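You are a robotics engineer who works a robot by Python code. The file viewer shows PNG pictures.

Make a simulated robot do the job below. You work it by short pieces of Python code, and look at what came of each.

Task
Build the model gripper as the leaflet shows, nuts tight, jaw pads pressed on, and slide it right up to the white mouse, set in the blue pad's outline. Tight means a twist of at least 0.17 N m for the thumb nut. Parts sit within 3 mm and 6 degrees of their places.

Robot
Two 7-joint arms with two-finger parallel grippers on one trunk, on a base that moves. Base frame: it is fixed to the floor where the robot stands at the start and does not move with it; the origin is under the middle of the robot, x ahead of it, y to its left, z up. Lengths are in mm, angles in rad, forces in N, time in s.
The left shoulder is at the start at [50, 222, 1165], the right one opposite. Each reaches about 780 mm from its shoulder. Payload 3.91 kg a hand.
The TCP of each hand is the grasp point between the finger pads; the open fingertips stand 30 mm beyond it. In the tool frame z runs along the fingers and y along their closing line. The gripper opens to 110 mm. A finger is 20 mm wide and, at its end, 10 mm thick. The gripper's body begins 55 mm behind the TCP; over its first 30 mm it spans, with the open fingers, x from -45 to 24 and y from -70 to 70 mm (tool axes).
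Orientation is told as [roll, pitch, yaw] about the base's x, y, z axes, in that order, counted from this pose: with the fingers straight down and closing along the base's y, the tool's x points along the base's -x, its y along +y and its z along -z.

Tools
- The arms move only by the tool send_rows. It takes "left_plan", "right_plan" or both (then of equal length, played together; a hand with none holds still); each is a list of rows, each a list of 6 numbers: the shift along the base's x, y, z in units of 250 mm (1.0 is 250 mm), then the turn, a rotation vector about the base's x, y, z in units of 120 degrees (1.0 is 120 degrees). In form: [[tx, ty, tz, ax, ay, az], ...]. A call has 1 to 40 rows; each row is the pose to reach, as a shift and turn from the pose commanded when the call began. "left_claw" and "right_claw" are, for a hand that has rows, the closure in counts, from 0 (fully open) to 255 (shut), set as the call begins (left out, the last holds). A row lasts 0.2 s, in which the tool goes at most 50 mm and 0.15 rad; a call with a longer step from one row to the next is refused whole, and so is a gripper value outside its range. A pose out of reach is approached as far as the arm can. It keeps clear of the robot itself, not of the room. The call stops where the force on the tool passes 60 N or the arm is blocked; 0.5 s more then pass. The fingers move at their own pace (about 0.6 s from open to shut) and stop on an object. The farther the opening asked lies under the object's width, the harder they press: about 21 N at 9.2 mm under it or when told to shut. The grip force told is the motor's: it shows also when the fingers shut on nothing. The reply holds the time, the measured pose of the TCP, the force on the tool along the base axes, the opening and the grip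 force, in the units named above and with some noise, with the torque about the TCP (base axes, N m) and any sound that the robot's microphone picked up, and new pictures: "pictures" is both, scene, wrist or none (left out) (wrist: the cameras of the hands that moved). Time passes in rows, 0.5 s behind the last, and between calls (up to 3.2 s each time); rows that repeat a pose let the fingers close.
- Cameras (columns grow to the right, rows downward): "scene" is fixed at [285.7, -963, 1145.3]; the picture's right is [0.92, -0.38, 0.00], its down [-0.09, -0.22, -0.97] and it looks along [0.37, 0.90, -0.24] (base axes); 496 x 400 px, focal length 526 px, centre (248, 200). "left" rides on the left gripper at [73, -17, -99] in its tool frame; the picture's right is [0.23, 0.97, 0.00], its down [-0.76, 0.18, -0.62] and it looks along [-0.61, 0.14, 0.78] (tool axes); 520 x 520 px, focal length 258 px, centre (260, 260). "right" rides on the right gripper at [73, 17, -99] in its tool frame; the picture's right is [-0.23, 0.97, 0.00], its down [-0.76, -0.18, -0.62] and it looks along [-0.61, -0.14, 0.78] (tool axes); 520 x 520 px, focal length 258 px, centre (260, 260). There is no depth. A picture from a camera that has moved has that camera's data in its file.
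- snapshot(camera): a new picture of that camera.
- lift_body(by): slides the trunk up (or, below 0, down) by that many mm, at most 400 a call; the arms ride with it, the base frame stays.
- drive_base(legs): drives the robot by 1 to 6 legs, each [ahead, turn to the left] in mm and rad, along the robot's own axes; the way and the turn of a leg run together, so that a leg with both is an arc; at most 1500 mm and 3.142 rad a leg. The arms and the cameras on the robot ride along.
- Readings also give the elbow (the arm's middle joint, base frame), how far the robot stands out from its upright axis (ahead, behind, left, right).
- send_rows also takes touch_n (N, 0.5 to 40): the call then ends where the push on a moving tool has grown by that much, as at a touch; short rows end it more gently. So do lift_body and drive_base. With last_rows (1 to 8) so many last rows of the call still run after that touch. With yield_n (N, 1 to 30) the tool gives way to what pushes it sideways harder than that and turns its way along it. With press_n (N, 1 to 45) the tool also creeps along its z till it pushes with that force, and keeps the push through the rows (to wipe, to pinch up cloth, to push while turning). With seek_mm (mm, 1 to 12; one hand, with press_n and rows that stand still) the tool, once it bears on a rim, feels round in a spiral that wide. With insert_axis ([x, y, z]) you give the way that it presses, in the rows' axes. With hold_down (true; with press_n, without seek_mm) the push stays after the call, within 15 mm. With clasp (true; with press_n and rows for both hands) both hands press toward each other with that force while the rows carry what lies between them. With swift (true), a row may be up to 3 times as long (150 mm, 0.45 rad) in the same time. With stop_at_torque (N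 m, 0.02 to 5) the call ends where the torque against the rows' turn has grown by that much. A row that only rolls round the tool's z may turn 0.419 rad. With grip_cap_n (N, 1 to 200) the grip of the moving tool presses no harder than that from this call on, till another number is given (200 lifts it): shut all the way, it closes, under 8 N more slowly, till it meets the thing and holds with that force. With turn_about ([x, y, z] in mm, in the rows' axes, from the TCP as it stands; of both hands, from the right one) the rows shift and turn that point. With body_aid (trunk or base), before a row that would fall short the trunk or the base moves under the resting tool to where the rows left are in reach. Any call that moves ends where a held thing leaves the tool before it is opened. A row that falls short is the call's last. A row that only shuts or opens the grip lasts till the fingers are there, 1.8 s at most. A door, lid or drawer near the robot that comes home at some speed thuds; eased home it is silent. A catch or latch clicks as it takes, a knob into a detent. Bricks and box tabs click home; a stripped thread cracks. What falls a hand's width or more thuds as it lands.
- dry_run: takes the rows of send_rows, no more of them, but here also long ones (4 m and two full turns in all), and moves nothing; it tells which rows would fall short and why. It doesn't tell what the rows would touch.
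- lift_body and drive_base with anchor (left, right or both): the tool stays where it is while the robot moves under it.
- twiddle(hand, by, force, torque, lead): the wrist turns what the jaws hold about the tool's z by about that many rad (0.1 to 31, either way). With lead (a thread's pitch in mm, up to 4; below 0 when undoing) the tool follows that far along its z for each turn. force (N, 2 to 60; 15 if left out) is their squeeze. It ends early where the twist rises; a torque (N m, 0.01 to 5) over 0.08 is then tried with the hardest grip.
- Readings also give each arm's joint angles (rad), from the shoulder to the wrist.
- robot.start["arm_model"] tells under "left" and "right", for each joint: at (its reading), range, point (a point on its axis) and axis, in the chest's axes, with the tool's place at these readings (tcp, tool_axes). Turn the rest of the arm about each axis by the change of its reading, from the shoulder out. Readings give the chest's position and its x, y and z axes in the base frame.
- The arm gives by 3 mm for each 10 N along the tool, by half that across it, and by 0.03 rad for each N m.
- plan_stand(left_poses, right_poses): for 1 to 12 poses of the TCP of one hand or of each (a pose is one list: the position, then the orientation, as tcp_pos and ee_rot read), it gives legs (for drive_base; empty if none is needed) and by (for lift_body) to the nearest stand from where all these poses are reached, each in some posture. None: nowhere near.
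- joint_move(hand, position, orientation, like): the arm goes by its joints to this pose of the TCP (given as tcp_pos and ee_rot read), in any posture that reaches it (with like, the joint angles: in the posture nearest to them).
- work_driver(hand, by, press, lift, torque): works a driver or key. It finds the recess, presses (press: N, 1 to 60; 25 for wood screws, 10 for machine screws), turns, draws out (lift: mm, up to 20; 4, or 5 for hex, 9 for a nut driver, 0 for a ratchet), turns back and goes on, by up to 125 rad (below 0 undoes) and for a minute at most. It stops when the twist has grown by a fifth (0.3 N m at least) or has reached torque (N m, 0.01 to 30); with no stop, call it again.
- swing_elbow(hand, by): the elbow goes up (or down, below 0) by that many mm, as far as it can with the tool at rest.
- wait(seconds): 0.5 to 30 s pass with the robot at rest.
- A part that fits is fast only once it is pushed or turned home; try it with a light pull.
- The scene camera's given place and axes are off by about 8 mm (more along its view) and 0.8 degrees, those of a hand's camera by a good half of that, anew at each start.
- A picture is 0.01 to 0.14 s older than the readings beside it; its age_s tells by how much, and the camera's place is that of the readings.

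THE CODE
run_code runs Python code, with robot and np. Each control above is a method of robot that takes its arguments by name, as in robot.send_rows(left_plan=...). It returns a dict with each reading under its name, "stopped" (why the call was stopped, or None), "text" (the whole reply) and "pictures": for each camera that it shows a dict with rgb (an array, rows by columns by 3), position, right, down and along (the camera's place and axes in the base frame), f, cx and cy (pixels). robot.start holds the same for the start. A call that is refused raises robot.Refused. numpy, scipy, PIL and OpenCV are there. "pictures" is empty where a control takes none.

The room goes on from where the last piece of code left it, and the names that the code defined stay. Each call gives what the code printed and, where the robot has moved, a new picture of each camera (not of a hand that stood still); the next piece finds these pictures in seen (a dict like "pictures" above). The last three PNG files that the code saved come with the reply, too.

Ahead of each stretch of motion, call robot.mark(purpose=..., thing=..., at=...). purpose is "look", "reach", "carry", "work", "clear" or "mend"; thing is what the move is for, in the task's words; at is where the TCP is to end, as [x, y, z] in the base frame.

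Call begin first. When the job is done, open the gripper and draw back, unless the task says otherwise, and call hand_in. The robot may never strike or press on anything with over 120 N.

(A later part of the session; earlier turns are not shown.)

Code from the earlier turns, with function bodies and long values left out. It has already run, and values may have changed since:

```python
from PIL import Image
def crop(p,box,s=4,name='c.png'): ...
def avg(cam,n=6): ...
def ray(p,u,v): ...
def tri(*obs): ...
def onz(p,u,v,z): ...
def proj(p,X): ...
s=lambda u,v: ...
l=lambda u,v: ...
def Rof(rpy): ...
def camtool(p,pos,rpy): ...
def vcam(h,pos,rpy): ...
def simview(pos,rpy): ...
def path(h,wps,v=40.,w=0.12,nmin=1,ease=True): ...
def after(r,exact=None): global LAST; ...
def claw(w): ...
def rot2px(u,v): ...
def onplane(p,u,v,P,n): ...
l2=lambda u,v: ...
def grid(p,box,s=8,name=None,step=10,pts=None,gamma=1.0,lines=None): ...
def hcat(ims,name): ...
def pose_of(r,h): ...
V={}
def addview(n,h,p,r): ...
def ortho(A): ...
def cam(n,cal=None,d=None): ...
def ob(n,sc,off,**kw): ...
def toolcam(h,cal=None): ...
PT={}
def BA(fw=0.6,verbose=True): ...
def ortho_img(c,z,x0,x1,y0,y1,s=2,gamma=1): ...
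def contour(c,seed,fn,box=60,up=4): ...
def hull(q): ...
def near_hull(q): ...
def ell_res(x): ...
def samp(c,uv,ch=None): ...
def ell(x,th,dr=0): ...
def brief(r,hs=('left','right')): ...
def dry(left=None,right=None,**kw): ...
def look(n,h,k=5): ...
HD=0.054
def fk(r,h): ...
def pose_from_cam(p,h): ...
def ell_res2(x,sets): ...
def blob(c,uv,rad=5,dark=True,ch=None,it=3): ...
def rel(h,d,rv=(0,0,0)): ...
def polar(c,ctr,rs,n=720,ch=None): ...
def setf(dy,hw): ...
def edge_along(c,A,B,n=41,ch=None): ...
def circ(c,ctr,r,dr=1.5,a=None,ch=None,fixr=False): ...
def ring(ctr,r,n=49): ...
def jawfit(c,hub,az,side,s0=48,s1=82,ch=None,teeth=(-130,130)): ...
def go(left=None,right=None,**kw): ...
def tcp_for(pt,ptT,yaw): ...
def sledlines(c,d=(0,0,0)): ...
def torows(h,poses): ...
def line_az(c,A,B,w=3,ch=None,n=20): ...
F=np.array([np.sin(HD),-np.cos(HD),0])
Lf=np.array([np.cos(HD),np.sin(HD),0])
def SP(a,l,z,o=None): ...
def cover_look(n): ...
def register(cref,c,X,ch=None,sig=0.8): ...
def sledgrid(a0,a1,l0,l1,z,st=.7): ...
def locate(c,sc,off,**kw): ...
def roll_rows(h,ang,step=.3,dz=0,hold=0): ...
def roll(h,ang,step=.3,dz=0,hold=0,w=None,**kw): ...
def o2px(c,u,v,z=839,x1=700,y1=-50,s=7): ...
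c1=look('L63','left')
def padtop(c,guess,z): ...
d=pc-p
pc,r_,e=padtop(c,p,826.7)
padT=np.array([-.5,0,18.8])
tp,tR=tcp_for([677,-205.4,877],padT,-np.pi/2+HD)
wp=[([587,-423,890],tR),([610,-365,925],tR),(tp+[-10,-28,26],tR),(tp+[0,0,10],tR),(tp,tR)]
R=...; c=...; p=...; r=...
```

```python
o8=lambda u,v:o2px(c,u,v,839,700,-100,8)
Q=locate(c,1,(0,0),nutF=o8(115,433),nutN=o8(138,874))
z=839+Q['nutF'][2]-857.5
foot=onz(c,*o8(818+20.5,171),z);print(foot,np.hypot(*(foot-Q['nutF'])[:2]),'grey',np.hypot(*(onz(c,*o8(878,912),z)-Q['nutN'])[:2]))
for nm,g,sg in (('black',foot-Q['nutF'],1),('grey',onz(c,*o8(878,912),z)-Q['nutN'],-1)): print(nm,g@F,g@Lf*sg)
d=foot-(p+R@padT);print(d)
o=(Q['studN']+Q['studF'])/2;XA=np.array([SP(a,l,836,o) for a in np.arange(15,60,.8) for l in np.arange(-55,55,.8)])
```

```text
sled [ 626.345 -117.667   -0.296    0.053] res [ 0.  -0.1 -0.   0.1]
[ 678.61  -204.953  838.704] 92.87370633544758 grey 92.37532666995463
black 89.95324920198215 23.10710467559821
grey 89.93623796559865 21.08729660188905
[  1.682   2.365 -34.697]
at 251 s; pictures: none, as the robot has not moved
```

```python
r=go(right=[rel('right',[1.5,1.9,-3]),rel('right',[1.5,1.9,-14])],v=1.3,touch_n=2.)
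c=look('R69','right');p,R=V['R69']['pose'];t,e=register(cam('R68'),c,XA);print(t,e,'offset',foot+t-(p+R@padT))
hcat([grid(c,(225,170,305,260),9,gamma=.55,lines=[proj(c,ring(foot+t,2.55)),proj(c,ring(p+R@padT,9))]),grid(avg('scene'),(245,215,310,275),12,gamma=.8)],'a.png')
```

```text
right [ 678.4 -204.7  883.8] [0.0, -0.001, -1.518] err [-0.1 -1.7 -0. ] [-1. -0. -1.] F [-1.0, -0.3, 0.4] T [0.0, 0.03, -0.02] w 17.5 21.2 j7 -0.527
  t 253.5 right joints allow a turn about the tool's z of: [3.84, -2.443] | chest position: [180.7, -128.2, 1164.3] | stops so far: 2 | stopped in row 10 (right hand): the force on the tool changed by as much as was asked; the commanded pose now lies on the row's line, as far along as the tool got
[-1.659 -0.585 -0.061] 0.1002193054482351 offset [ -1.477  -0.319 -26.358]
at 253 s; pictures: scene, right, a.png
```

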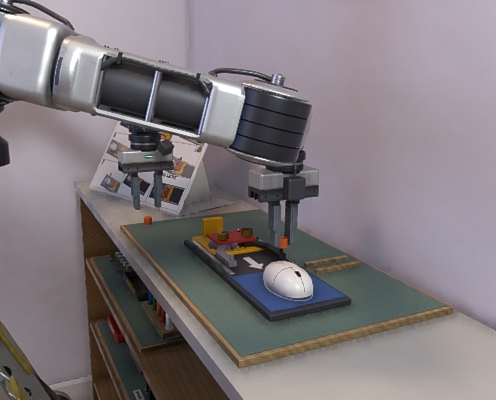

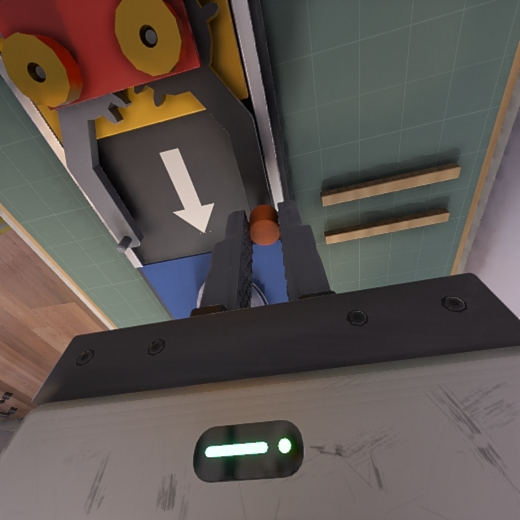

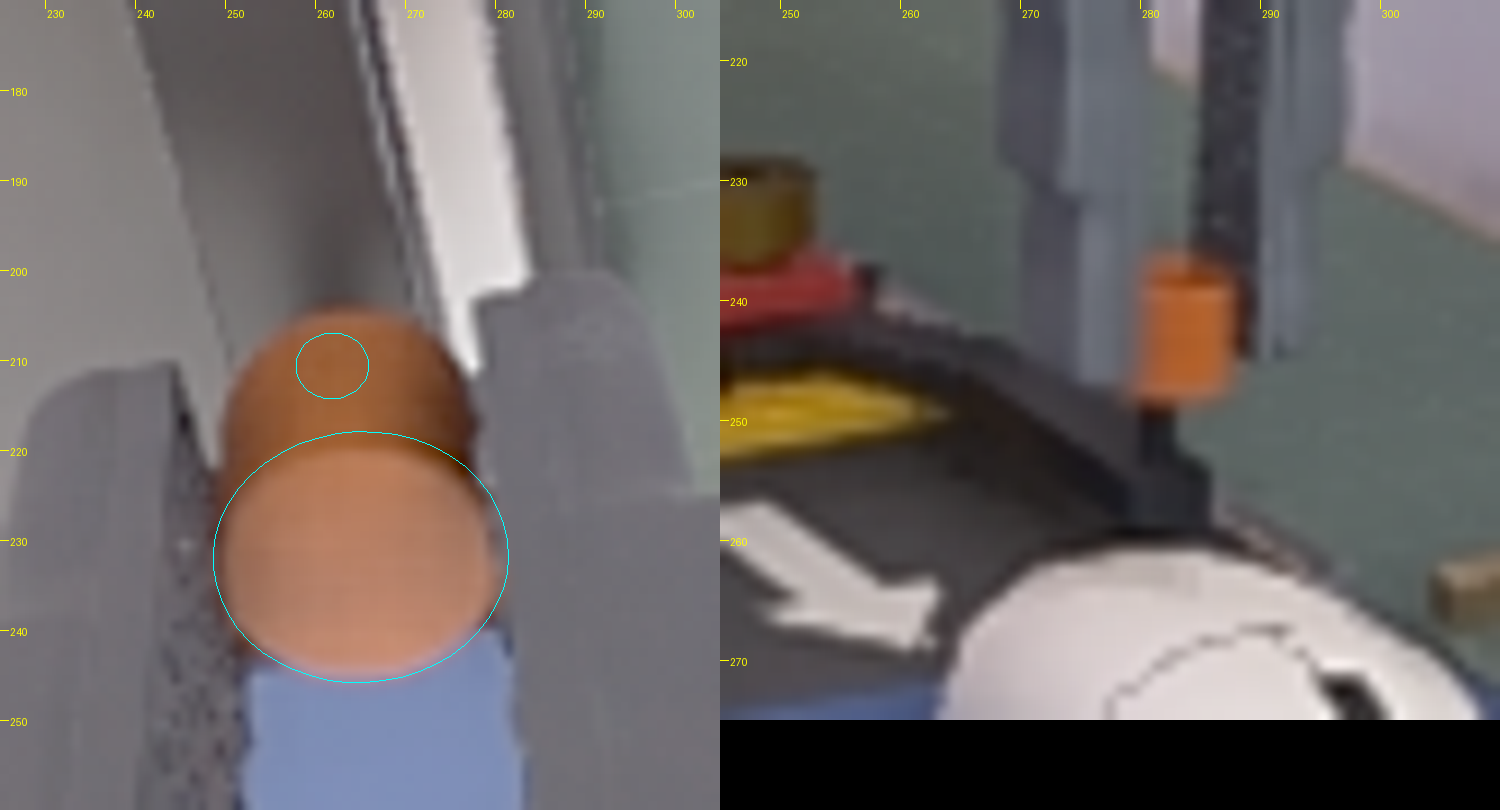

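```python
def padcheck(n,h,ref):
    c=look(n,h);p,R=V[n]['pose'];t,e=register(cam(ref),c,XA);off=foot+t-(p+R@padT);print(t,e,'offset',off)
    pc,r_,e=padtop(c,p+R@padT,(p+R@padT)[2]);print('pad in hand',R.T@(pc-p),r_)
    hcat([grid(c,(225,170,305,260),9,gamma=.55,lines=[proj(c,ring(foot+t,2.55)),proj(c,ring(p+R@padT,9))]),grid(avg('scene'),(205,215,310,280),8,gamma=.8)],'a.png');return off
r=go(right=[rel('right',[-.3,0,.9]),rel('right',[-1.2,-.3,.9])],nmin=3,ease=False)
off=padcheck('R70','right','R68')
```

```text
right [ 678.4 -203.   885.8] [0.0, -0.001, -1.518] err [1.1 0.3 1.1] [-1. -0. -1.] F [0.3, -0.2, 0.4] T [0.01, 0.01, 0.02] w 17.5 21.1 j7 -0.524
  t 254.1 right joints allow a turn about the tool's z of: [3.84, -2.443] | chest position: [180.7, -128.2, 1164.3] | stops so far: 2
[-0.64   0.69   1.436] 0.0880234280690312 offset [ -0.458  -0.745 -26.861]
pad in hand [-0.309 -0.123 18.8  ] 8.829651256979956
at 254 s; pictures: scene, a.png
```

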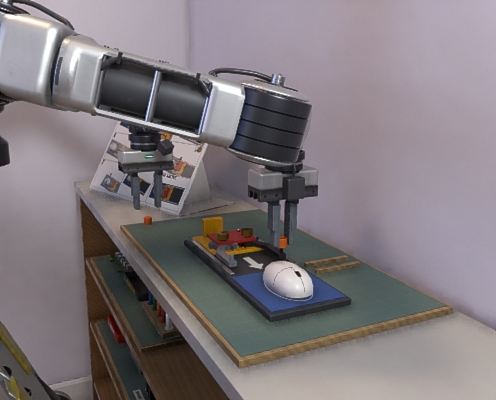

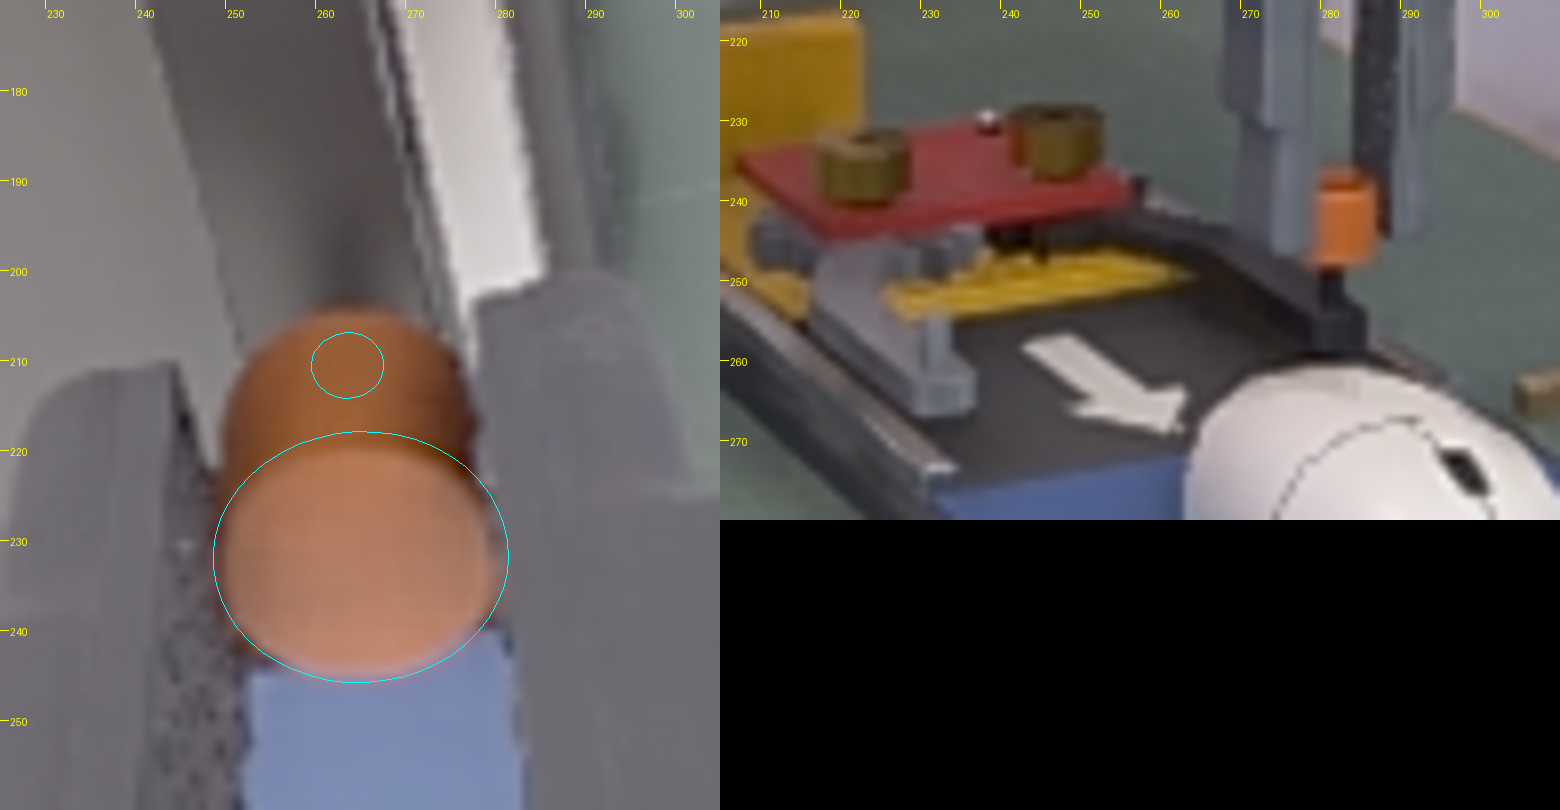

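```python
r=go(right=[rel('right',[-.3,-.4,-.7]),rel('right',[-.3,-.4,-13])],v=1.,touch_n=4.)
off=padcheck('R71','right','R68')
```

```text
right [ 678.2 -203.1  885.3] [0.0, -0.001, -1.518] err [0.9 0.2 0.6] [-1. -0. -1.] F [0.1, 0.0, 0.7] T [-0.03, -0.01, -0.03] w 17.5 21.6 j7 -0.522
  t 255.7 right joints allow a turn about the tool's z of: [3.84, -2.443] | chest position: [180.7, -128.2, 1164.3] | stops so far: 2 | stopped in row 5 (right hand): the force on the tool changed by as much as was asked; the commanded pose now lies on the row's line, as far along as the tool got
[-0.717  0.604  1.356] 0.09022080652148876 offset [ -0.335  -0.731 -26.441]
pad in hand [-0.355 -0.118 18.8  ] 8.798282597423812
at 256 s; pictures: scene, a.png
```

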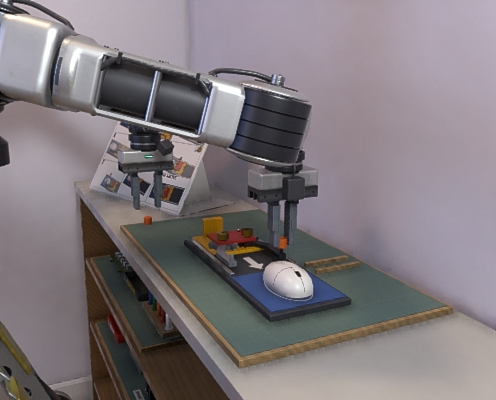

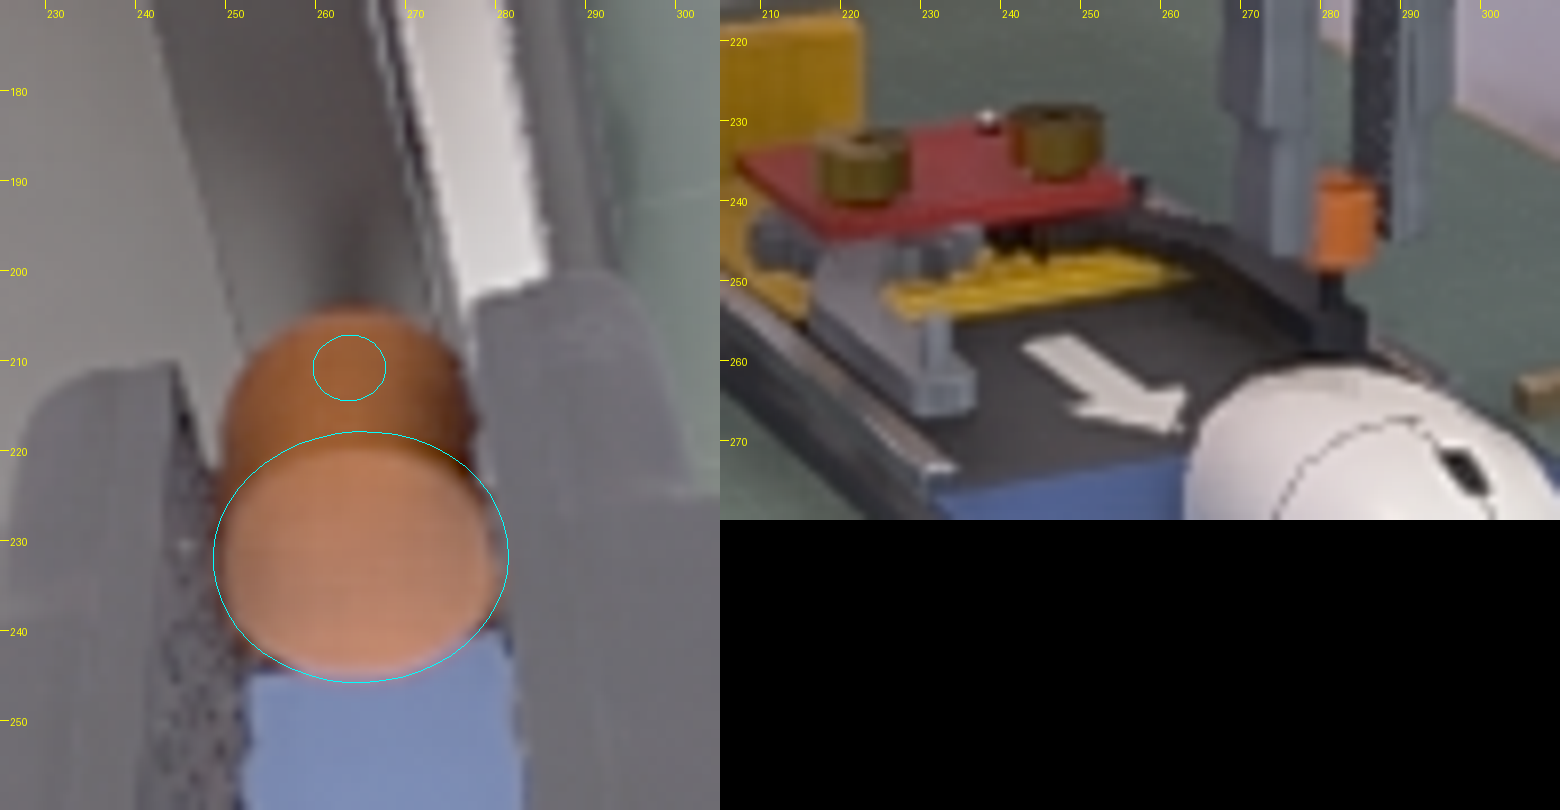

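```python
r=go(right=[rel('right',[-.1,-.2,.8]),rel('right',[-.3,-.8,.8])],nmin=2,ease=False)
off=padcheck('R72','right','R68')
robot.mark(purpose='work',thing='jaw pad',at=[678.,-204.,874.])
r=go(right=[rel('right',[0,0,0])],hold=5,press_n=16,seek_mm=2.5)
off=padcheck('R73','right','R68')
```

```text
right [ 677.5 -203.3  884.7] [0.0, -0.001, -1.518] err [ 0.5  0.8 -0.8] [-1. -0. -1.] F [0.8, -0.7, 0.7] T [0.01, 0.01, -0.01] w 17.5 20.8 j7 -0.52
  t 256.3 right joints allow a turn about the tool's z of: [3.84, -2.443] | chest position: [180.7, -128.2, 1164.3] | stops so far: 2
[-0.413  1.091 -0.119] 0.0746957436662192 offset [  0.67   -0.044 -27.315]
pad in hand [-0.432 -0.096 18.8  ] 8.682942875032323
right [ 676.9 -204.3  872.8] [0.0, 0.001, -1.518] err [0. 0. 0.] [0. 0. 0.] F [0.0, 0.3, -0.5] T [0.0, 0.03, 0.02] w 17.5 20.9 j7 -0.529
  t 258.7 left_mean force: [0.11, -0.01, -0.14] | right_mean force: [-0.6, -0.72, 4.64] | right joints allow a turn about the tool's z of: [3.84, -2.443] | the right tool went since the first touch: [0.5, 0.6, -1.4] | chest position: [180.6, -128.1, 1164.1] | heard: snap | stops so far: 2 | stopped in row 6 (right hand): it sank and bears again, or is held from two sides; the commanded pose is now the measured one
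[-1.768  0.641  2.196] 0.167296658443177 offset [ -0.084   0.468 -13.1  ]
pad in hand [-1.056 -0.159 18.799] 8.660572307291918
at 259 s; pictures: scene, right, a.png
```

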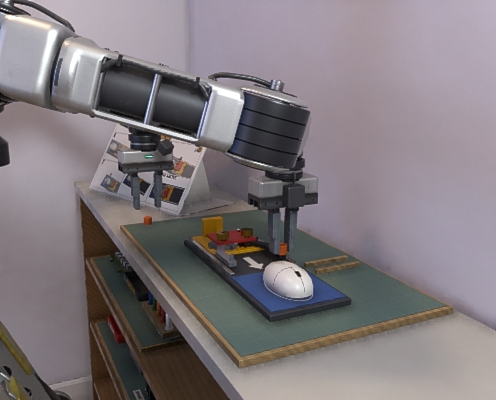

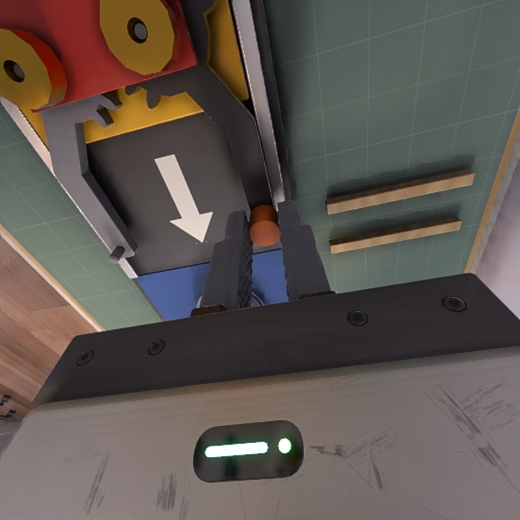

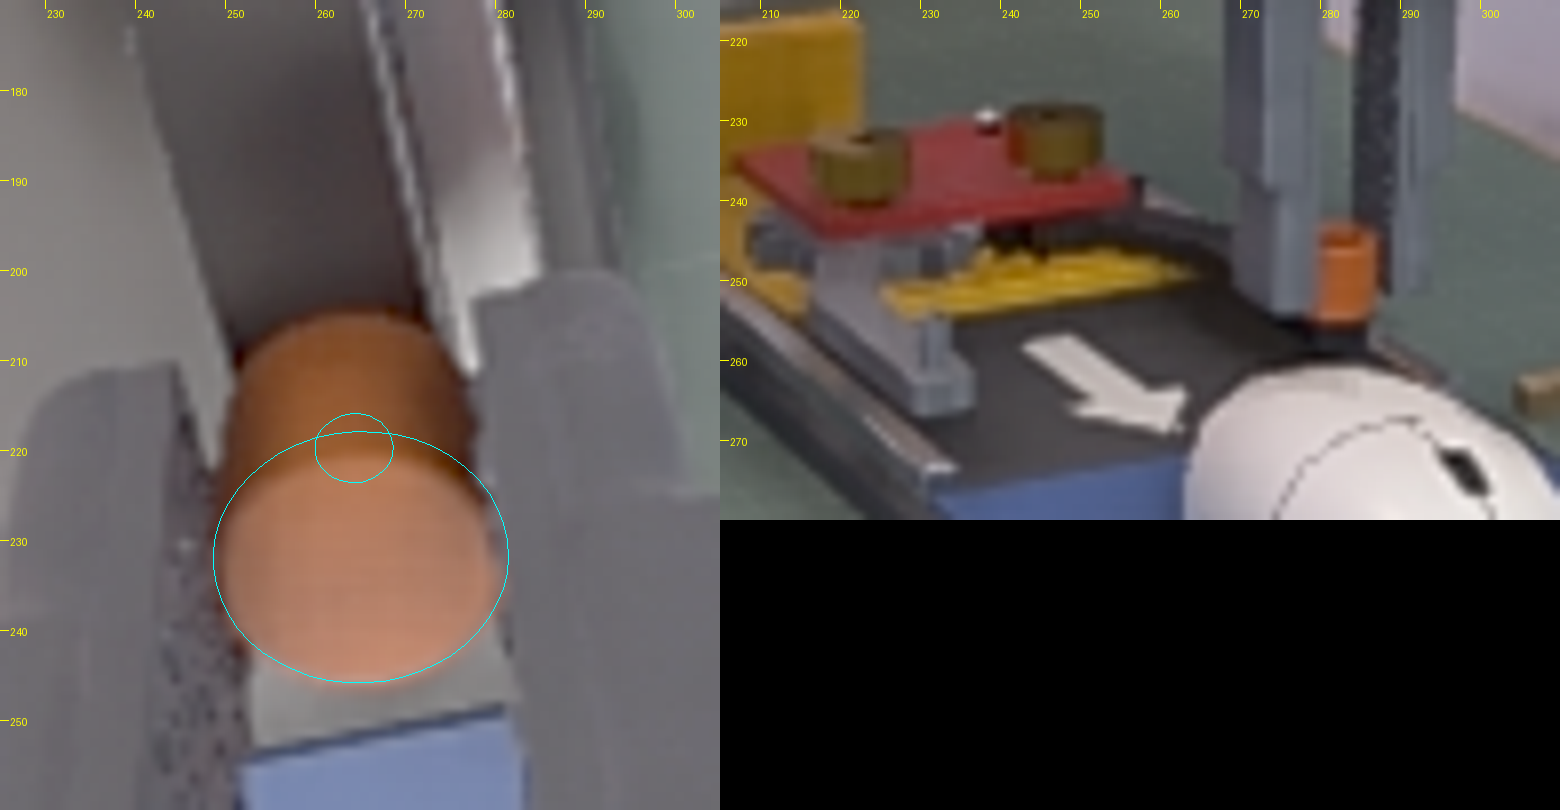

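```python
r=go(right=[rel('right',[0,0,3.5])],v=.7,touch_n=2.5,hold=3)
off=padcheck('R74','right','R68')
c=cam('R74');ortho_img(c,839,570,700,-225,-100,8,gamma=.55).save('b.png')
```

```text
right [ 678.  -203.6  875.2] [0.001, 0.001, -1.518] err [1.1 0.7 0. ] [ 0. -1. -0.] F [-0.4, 0.2, -0.2] T [-0.01, 0.03, 0.03] w 17.5 21.2 j7 -0.527
  t 260.6 right joints allow a turn about the tool's z of: [3.84, -2.443] | chest position: [180.8, -128.2, 1164.3] | stops so far: 2 | stopped in row 7 (right hand): the force on the tool changed by as much as was asked; the commanded pose now lies on the row's line, as far along as the tool got
[-0.87   0.818  1.354] 0.14850384726389237 offset [ -0.304  -0.055 -16.342]
pad in hand [-1.287 -0.164 18.799] 8.580328278362797
at 261 s; pictures: scene, right, a.png, b.png
```

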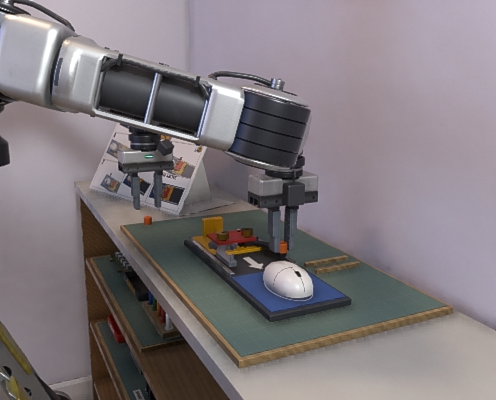

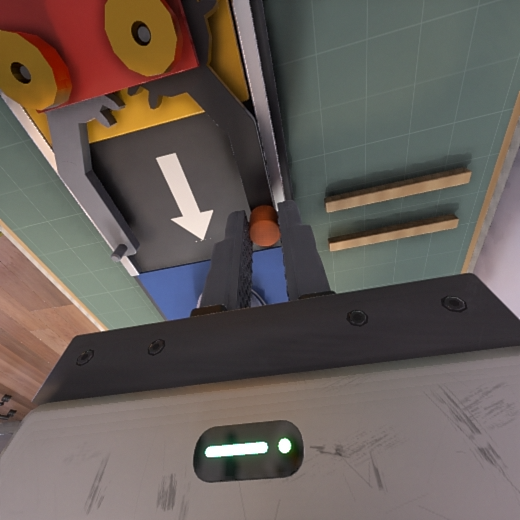

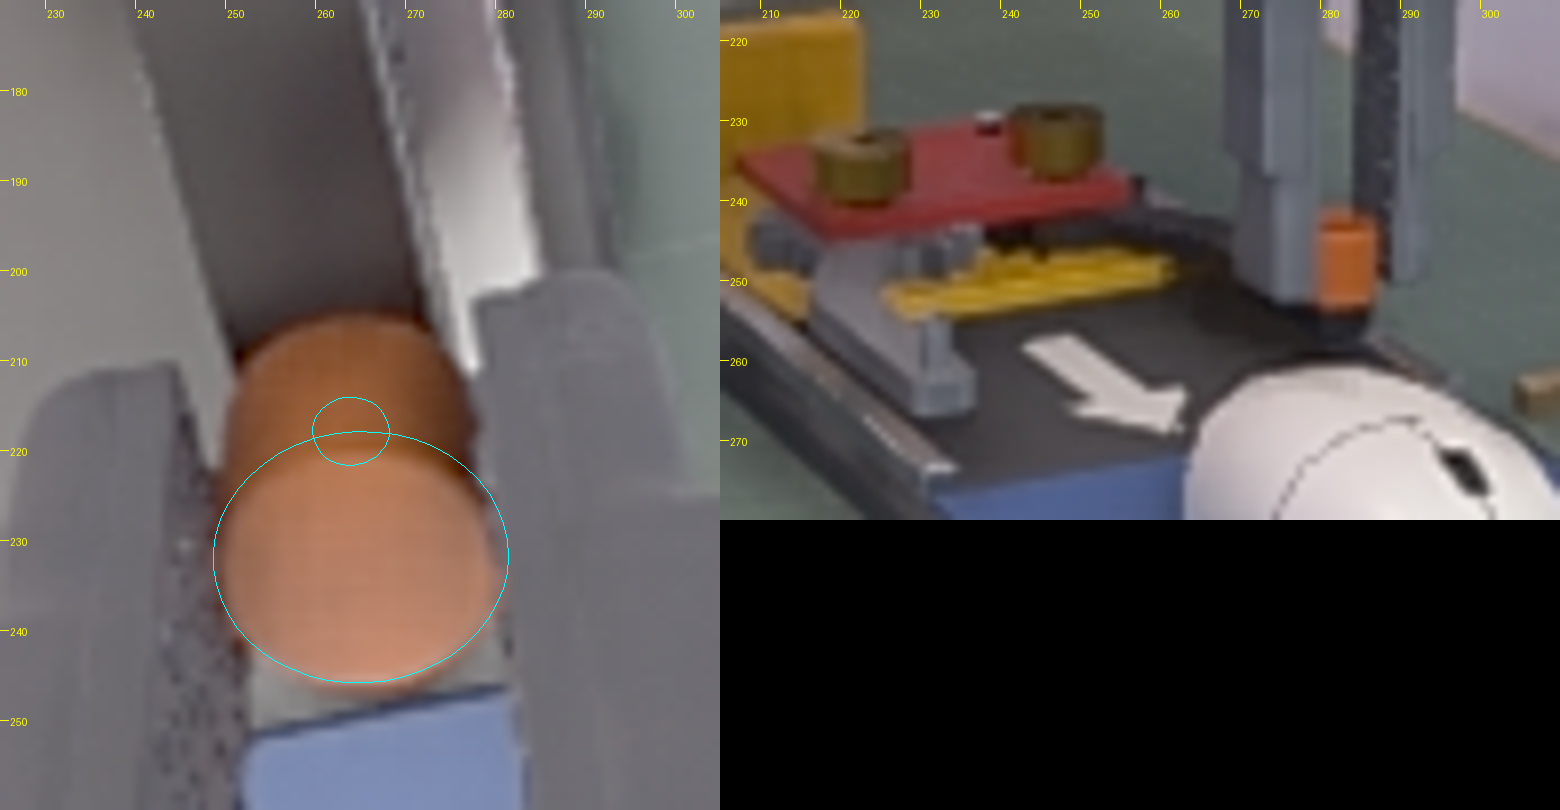

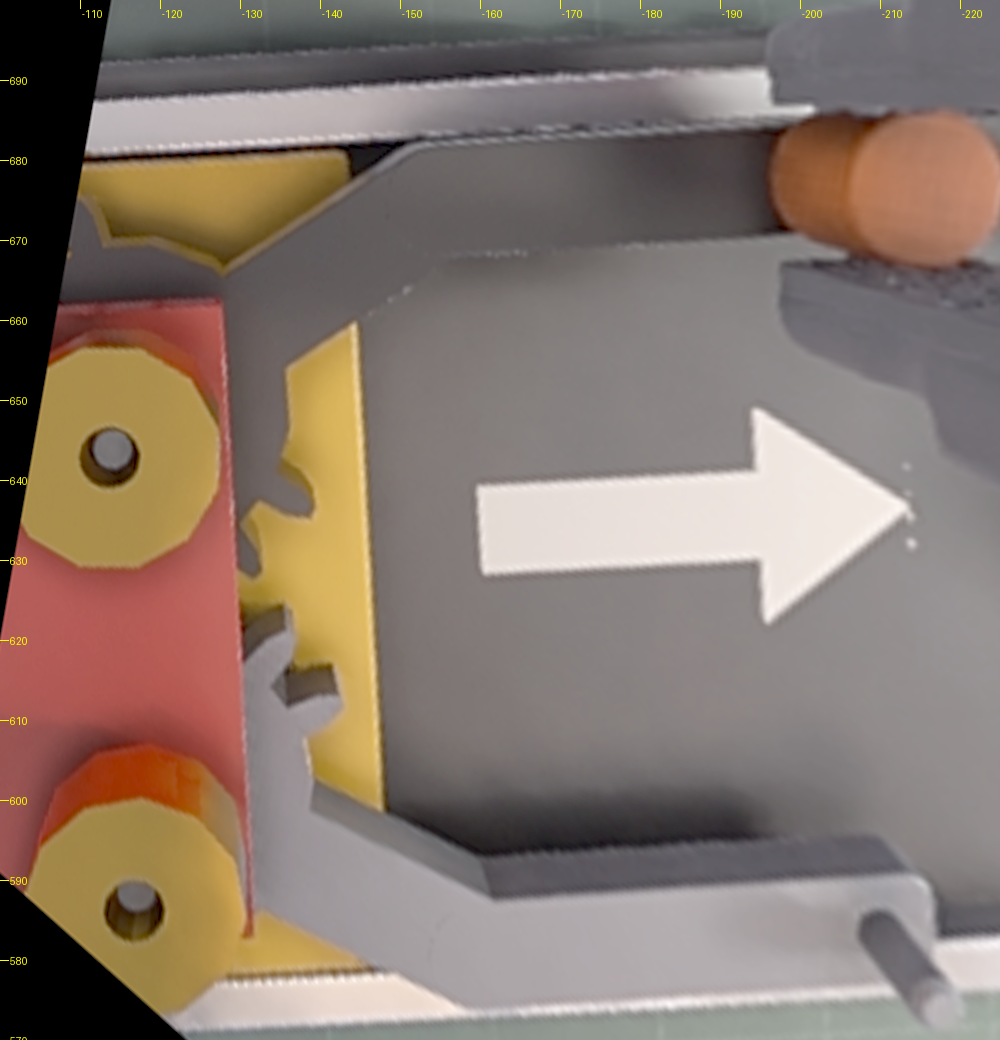

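```python
K=np.array([[588,-315,855],[682,-310,855],[631,-252,831],[605,-224,857],[654,-221,857],[635,-312,858],[637,-362,830]])
ims=[]
for pos,yaw in (([640,-400,1020],0.),([680,-380,1020],-.4),([700,-370,1030],-.7)):
    cc=cam(dict(h='right',pose=(np.array(pos,float),Rof([0,0,yaw])),d=np.zeros(6),rgb=V['R56']['rgb']));ims.append(grid(cc,(0,0,520,360),1,step=0,lines=[proj(cc,ring(k,9)) for k in K]));print(proj(cc,K).round().tolist())
hcat(ims,'a.png')
```

```text
[[348.0, 64.0], [355.0, 173.0], [409.0, 100.0], [464.0, 59.0], [454.0, 123.0], [353.0, 126.0], [297.0, 134.0]]
[[261.0, -10.0], [326.0, 107.0], [357.0, -8.0], [396.0, -102.0], [422.0, -14.0], [298.0, 54.0], [251.0, 96.0]]
[[187.0, -5.0], [287.0, 80.0], [283.0, -45.0], [283.0, -155.0], [342.0, -82.0], [241.0, 40.0], [216.0, 96.0]]
at 261 s; pictures: a.png
```

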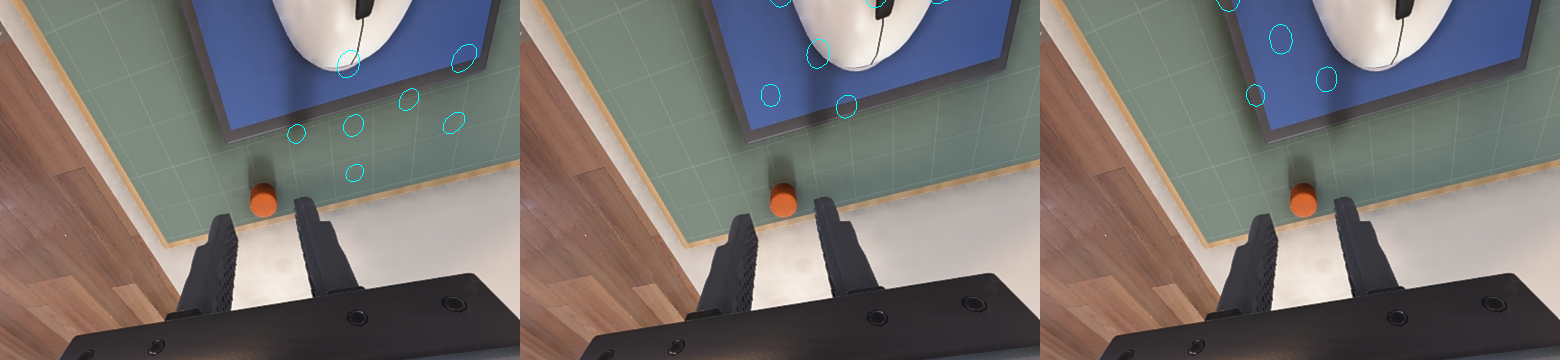

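```python
robot.mark(purpose='clear',thing='jaw pad',at=[650,-400,1020])
r=go(right=[rel('right',[0,0,-1.5])],rw=34)
wp=[rel('right',[0,0,40]),([672,-260,965],[0,0,-1.1]),([650,-400,1020],[0,0,.2])]
if dry(right=wp,w=.145,v=30):
    r=go(right=wp,w=.145,v=30);c1=look('R75','right')
    robot.mark(purpose='reach',thing='jaw pad',at=[519.5,147,846])
    c=look('L76','left');p,R=V['L76']['pose'];pc,r_,e=padtop(c,PT['padL'],826.7);print(pc,r_,e);d=pc-p
    r=go(left=[rel('left',[d[0],d[1],-18]),rel('left',[d[0],d[1],-33])],v=10)
    c=look('L77','left');p,R=V['L77']['pose'];pc,r_,e=padtop(c,pc,826.7);print(pc,r_,e);d=pc-p
    r=go(left=[rel('left',[.6*d[0],.6*d[1],0])],lw=0,hold=3)
    c=look('L78','left');p,R=V['L78']['pose'];pc,r_,e=padtop(c,p,826.7);padT=R.T@(pc-p)-[.3,0,0];print(pc,r_,e,padT)
    if 16<r['left_width']<19:
        tp,tR=tcp_for([583.6,-210,877],padT,np.pi/2+HD)
        wp=[([520,144,890],tR),([535,60,928],tR),(tp+[-8,45,30],tR),(tp+[0,0,10],tR),(tp,tR)]
        if dry(left=wp,v=35):
            robot.mark(purpose='carry',thing='jaw pad',at=[583.6,-210.,885.])
            r=go(left=wp,v=35,hold=1)
            c=look('L79','left');p,R=V['L79']['pose'];print(p+R@padT)
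            hcat([grid(c,(225,160,305,260),9,gamma=.7,lines=[proj(c,ring([583.6,-210,839],2.55)),proj(c,ring(p+R@padT,9)),proj(c,ring(p+R@padT-[0,0,16],9))]),grid(avg('scene'),(200,215,300,275),8,gamma=.8)],'a.png')
            ortho_img(c,839,560,700,-250,-100,8,gamma=.7).save('b.png')
```

```text
right [ 678.5 -204.3  874.2] [0.001, 0.001, -1.52] err [1.6 0.  0.5] [ 0. -1. -2.] F [0.5, 0.1, -0.5] T [-0.01, 0.01, 0.02] w 34.1 0.1 j7 -0.527
  t 261.3 right joints allow a turn about the tool's z of: [3.84, -2.443] | chest position: [180.8, -128.2, 1164.3] | stops so far: 2
15 every row is in reach
right [ 650.8 -398.1 1020.4] [-0.005, 0.0, 0.204] err [0.8 1.9 0.4] [-5. -1.  4.] F [-0.2, 0.9, 0.5] T [-0.03, 0.0, 0.01] w 34.1 0.1 j7 -2.564
  t 264.8 right joints allow a turn about the tool's z of: [5.411, -0.349] | chest position: [180.9, -128.1, 1164.3] | stops so far: 2
[520.34 146.72 826.7 ] 8.68395126063167 0.03769584859272079
left [519.  147.7 845.6] [0.0, 0.003, 1.655] err [ 0.1  1.8 -1.4] [-3. -0.  5.] F [-0.9, -0.7, 0.7] T [0.01, 0.03, -0.02] w 36.2 0.1 j7 -0.553
  t 266.2 left joints allow a turn about the tool's z of: [2.443, -3.665] | chest position: [180.8, -128.2, 1164.3] | stops so far: 2
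[519.398 146.473 826.7  ] 8.746036669131968 0.026728497541293805
left [519.7 147.4 845.8] [0.0, 0.003, 1.655] err [ 0.5  2.2 -1.2] [-3. -0.  5.] F [0.0, 0.2, -0.3] T [-0.01, -0.01, 0.01] w 17.2 20.4 j7 -0.55
  t 267.4 left_mean force: [0.2, 0.08, 0.04] | right_mean force: [-0.04, 0.16, -0.29] | left joints allow a turn about the tool's z of: [2.443, -3.665] | chest position: [180.7, -128.2, 1164.3] | stops so far: 2
[519.582 146.196 826.7  ] 8.449716460723094 0.07847798744058387 [ 0.833  0.218 19.103]
14 every row is in reach
left [ 584.9 -208.3  894.4] [-0.004, 0.001, 1.633] err [ 1.1  0.9 -1.7] [-1. -4.  8.] F [-0.3, 0.7, -0.6] T [0.01, 0.06, 0.01] w 17.2 20.4 j7 -0.202
  t 270.7 left joints allow a turn about the tool's z of: [2.793, -3.142] | chest position: [180.4, -127.9, 1164.4] | stops so far: 2
[ 584.811 -209.159  875.297]
at 271 s; pictures: scene, right, left, a.png, b.png
```

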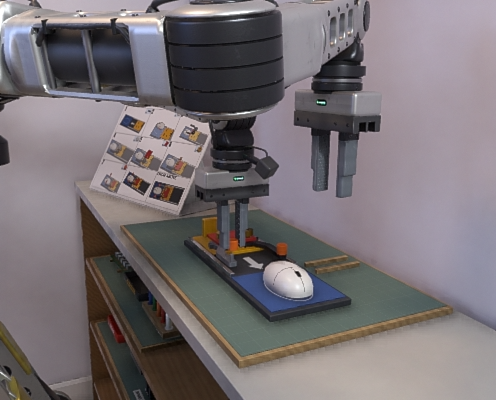

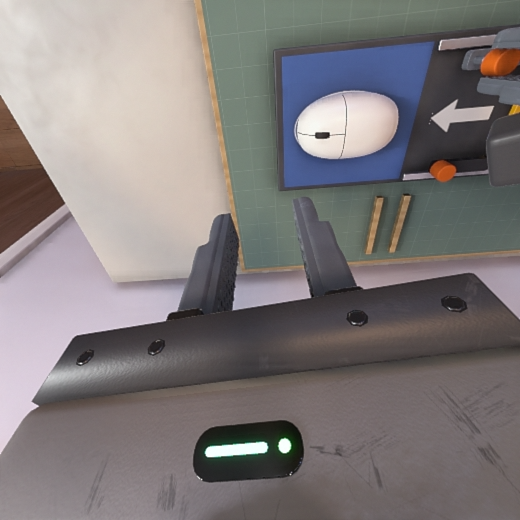

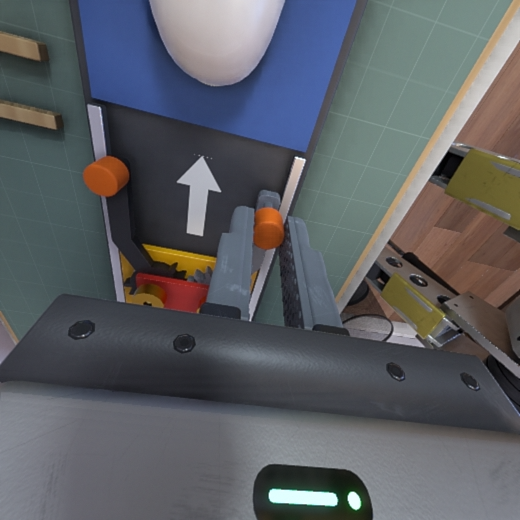

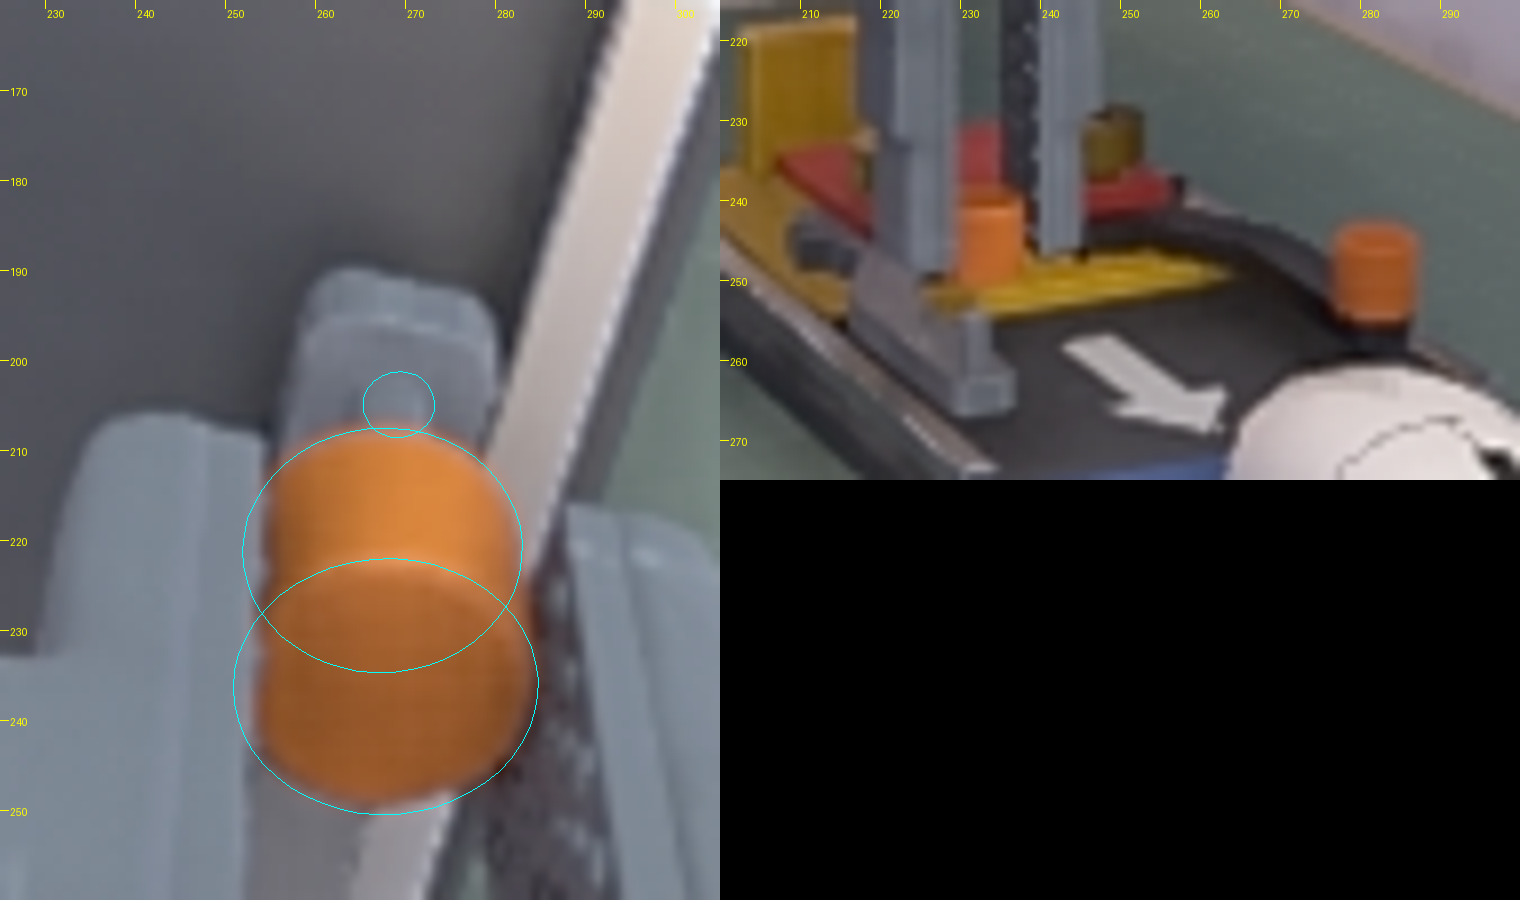

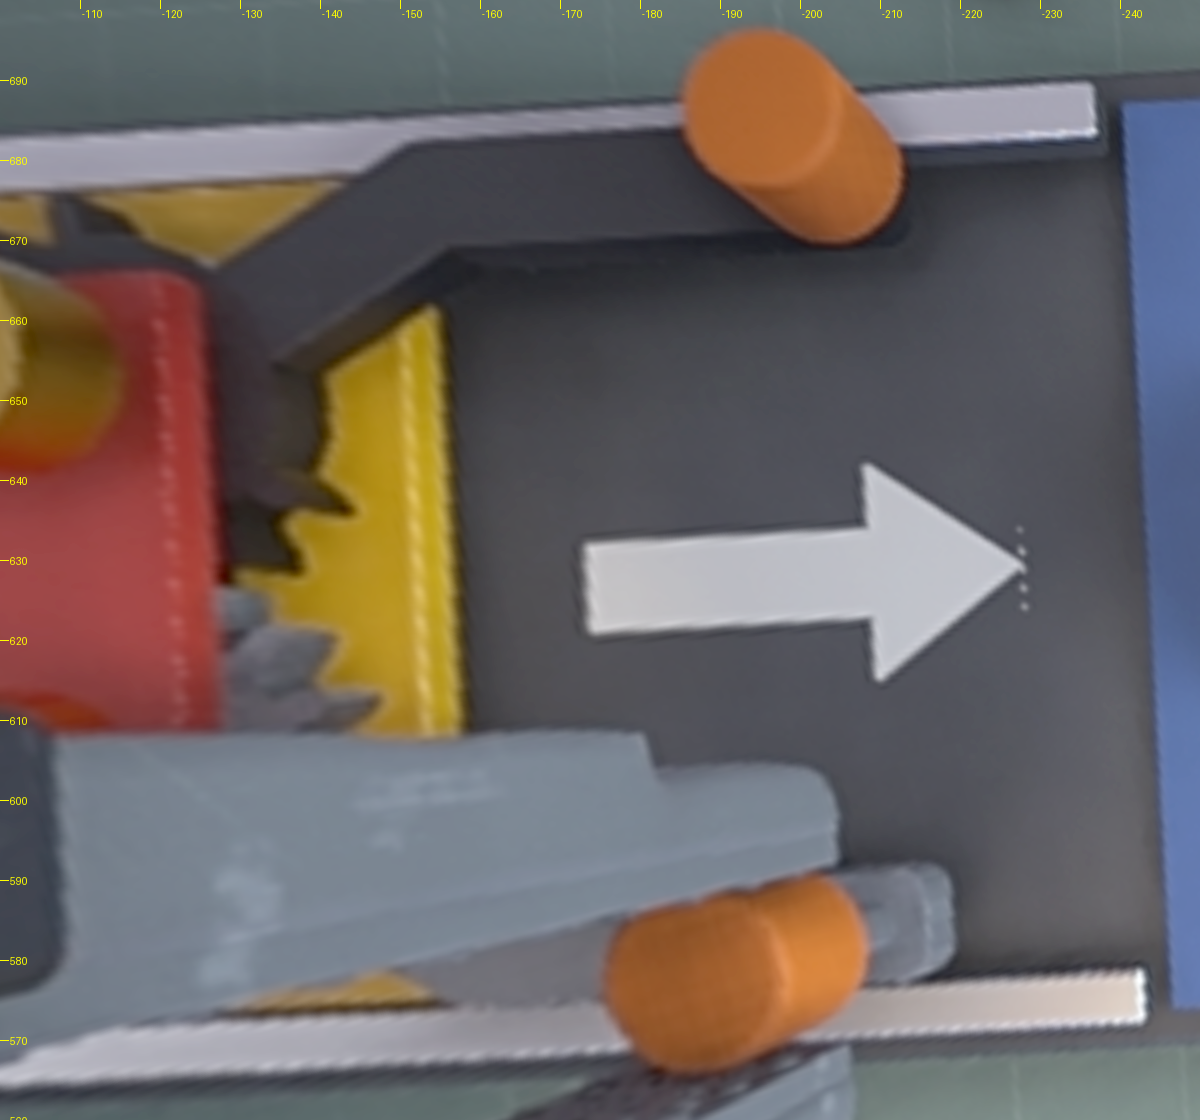

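```python
foot=np.array([584.5,-209.1,839]);padT=padT+[.25,0,0]
o=np.array([625.5,-117,0]);XA=np.array([SP(a,l,823.8,o) for a in np.arange(42,135,.8) for l in np.arange(-18,36,.8)]+[SP(a,l,824.5,o) for a in np.arange(108,135,.8) for l in np.r_[np.arange(-68,-18,.8),np.arange(36,68,.8)]])
r=go(left=[rel('left',[0,.3,-8.3])],v=1.6,touch_n=2.)
off=padcheck('L80','left','L79')
c=cam('L79');g=c['rgb'][180:215,250:290].astype(float);g=np.clip((g-90)*5,0,255).astype(np.uint8);Image.fromarray(g).resize((800,700),Image.BICUBIC).save('b.png')
```

```text
left [ 583.  -207.7  886.9] [-0.002, 0.001, 1.633] err [-0.8  1.2 -0.9] [-1. -2.  8.] F [-0.6, -0.5, -0.4] T [0.0, -0.01, 0.01] w 17.4 20.9 j7 -0.208
  t 272.3 left joints allow a turn about the tool's z of: [2.793, -3.142] | chest position: [180.5, -127.8, 1164.4] | stops so far: 2
[-2.484 -0.163  0.824] 0.04417658293239214 offset [ -0.872  -0.452 -27.973]
pad in hand [ 1.074  0.192 19.104] 8.488603484084605
at 272 s; pictures: scene, left, a.png, b.png
```

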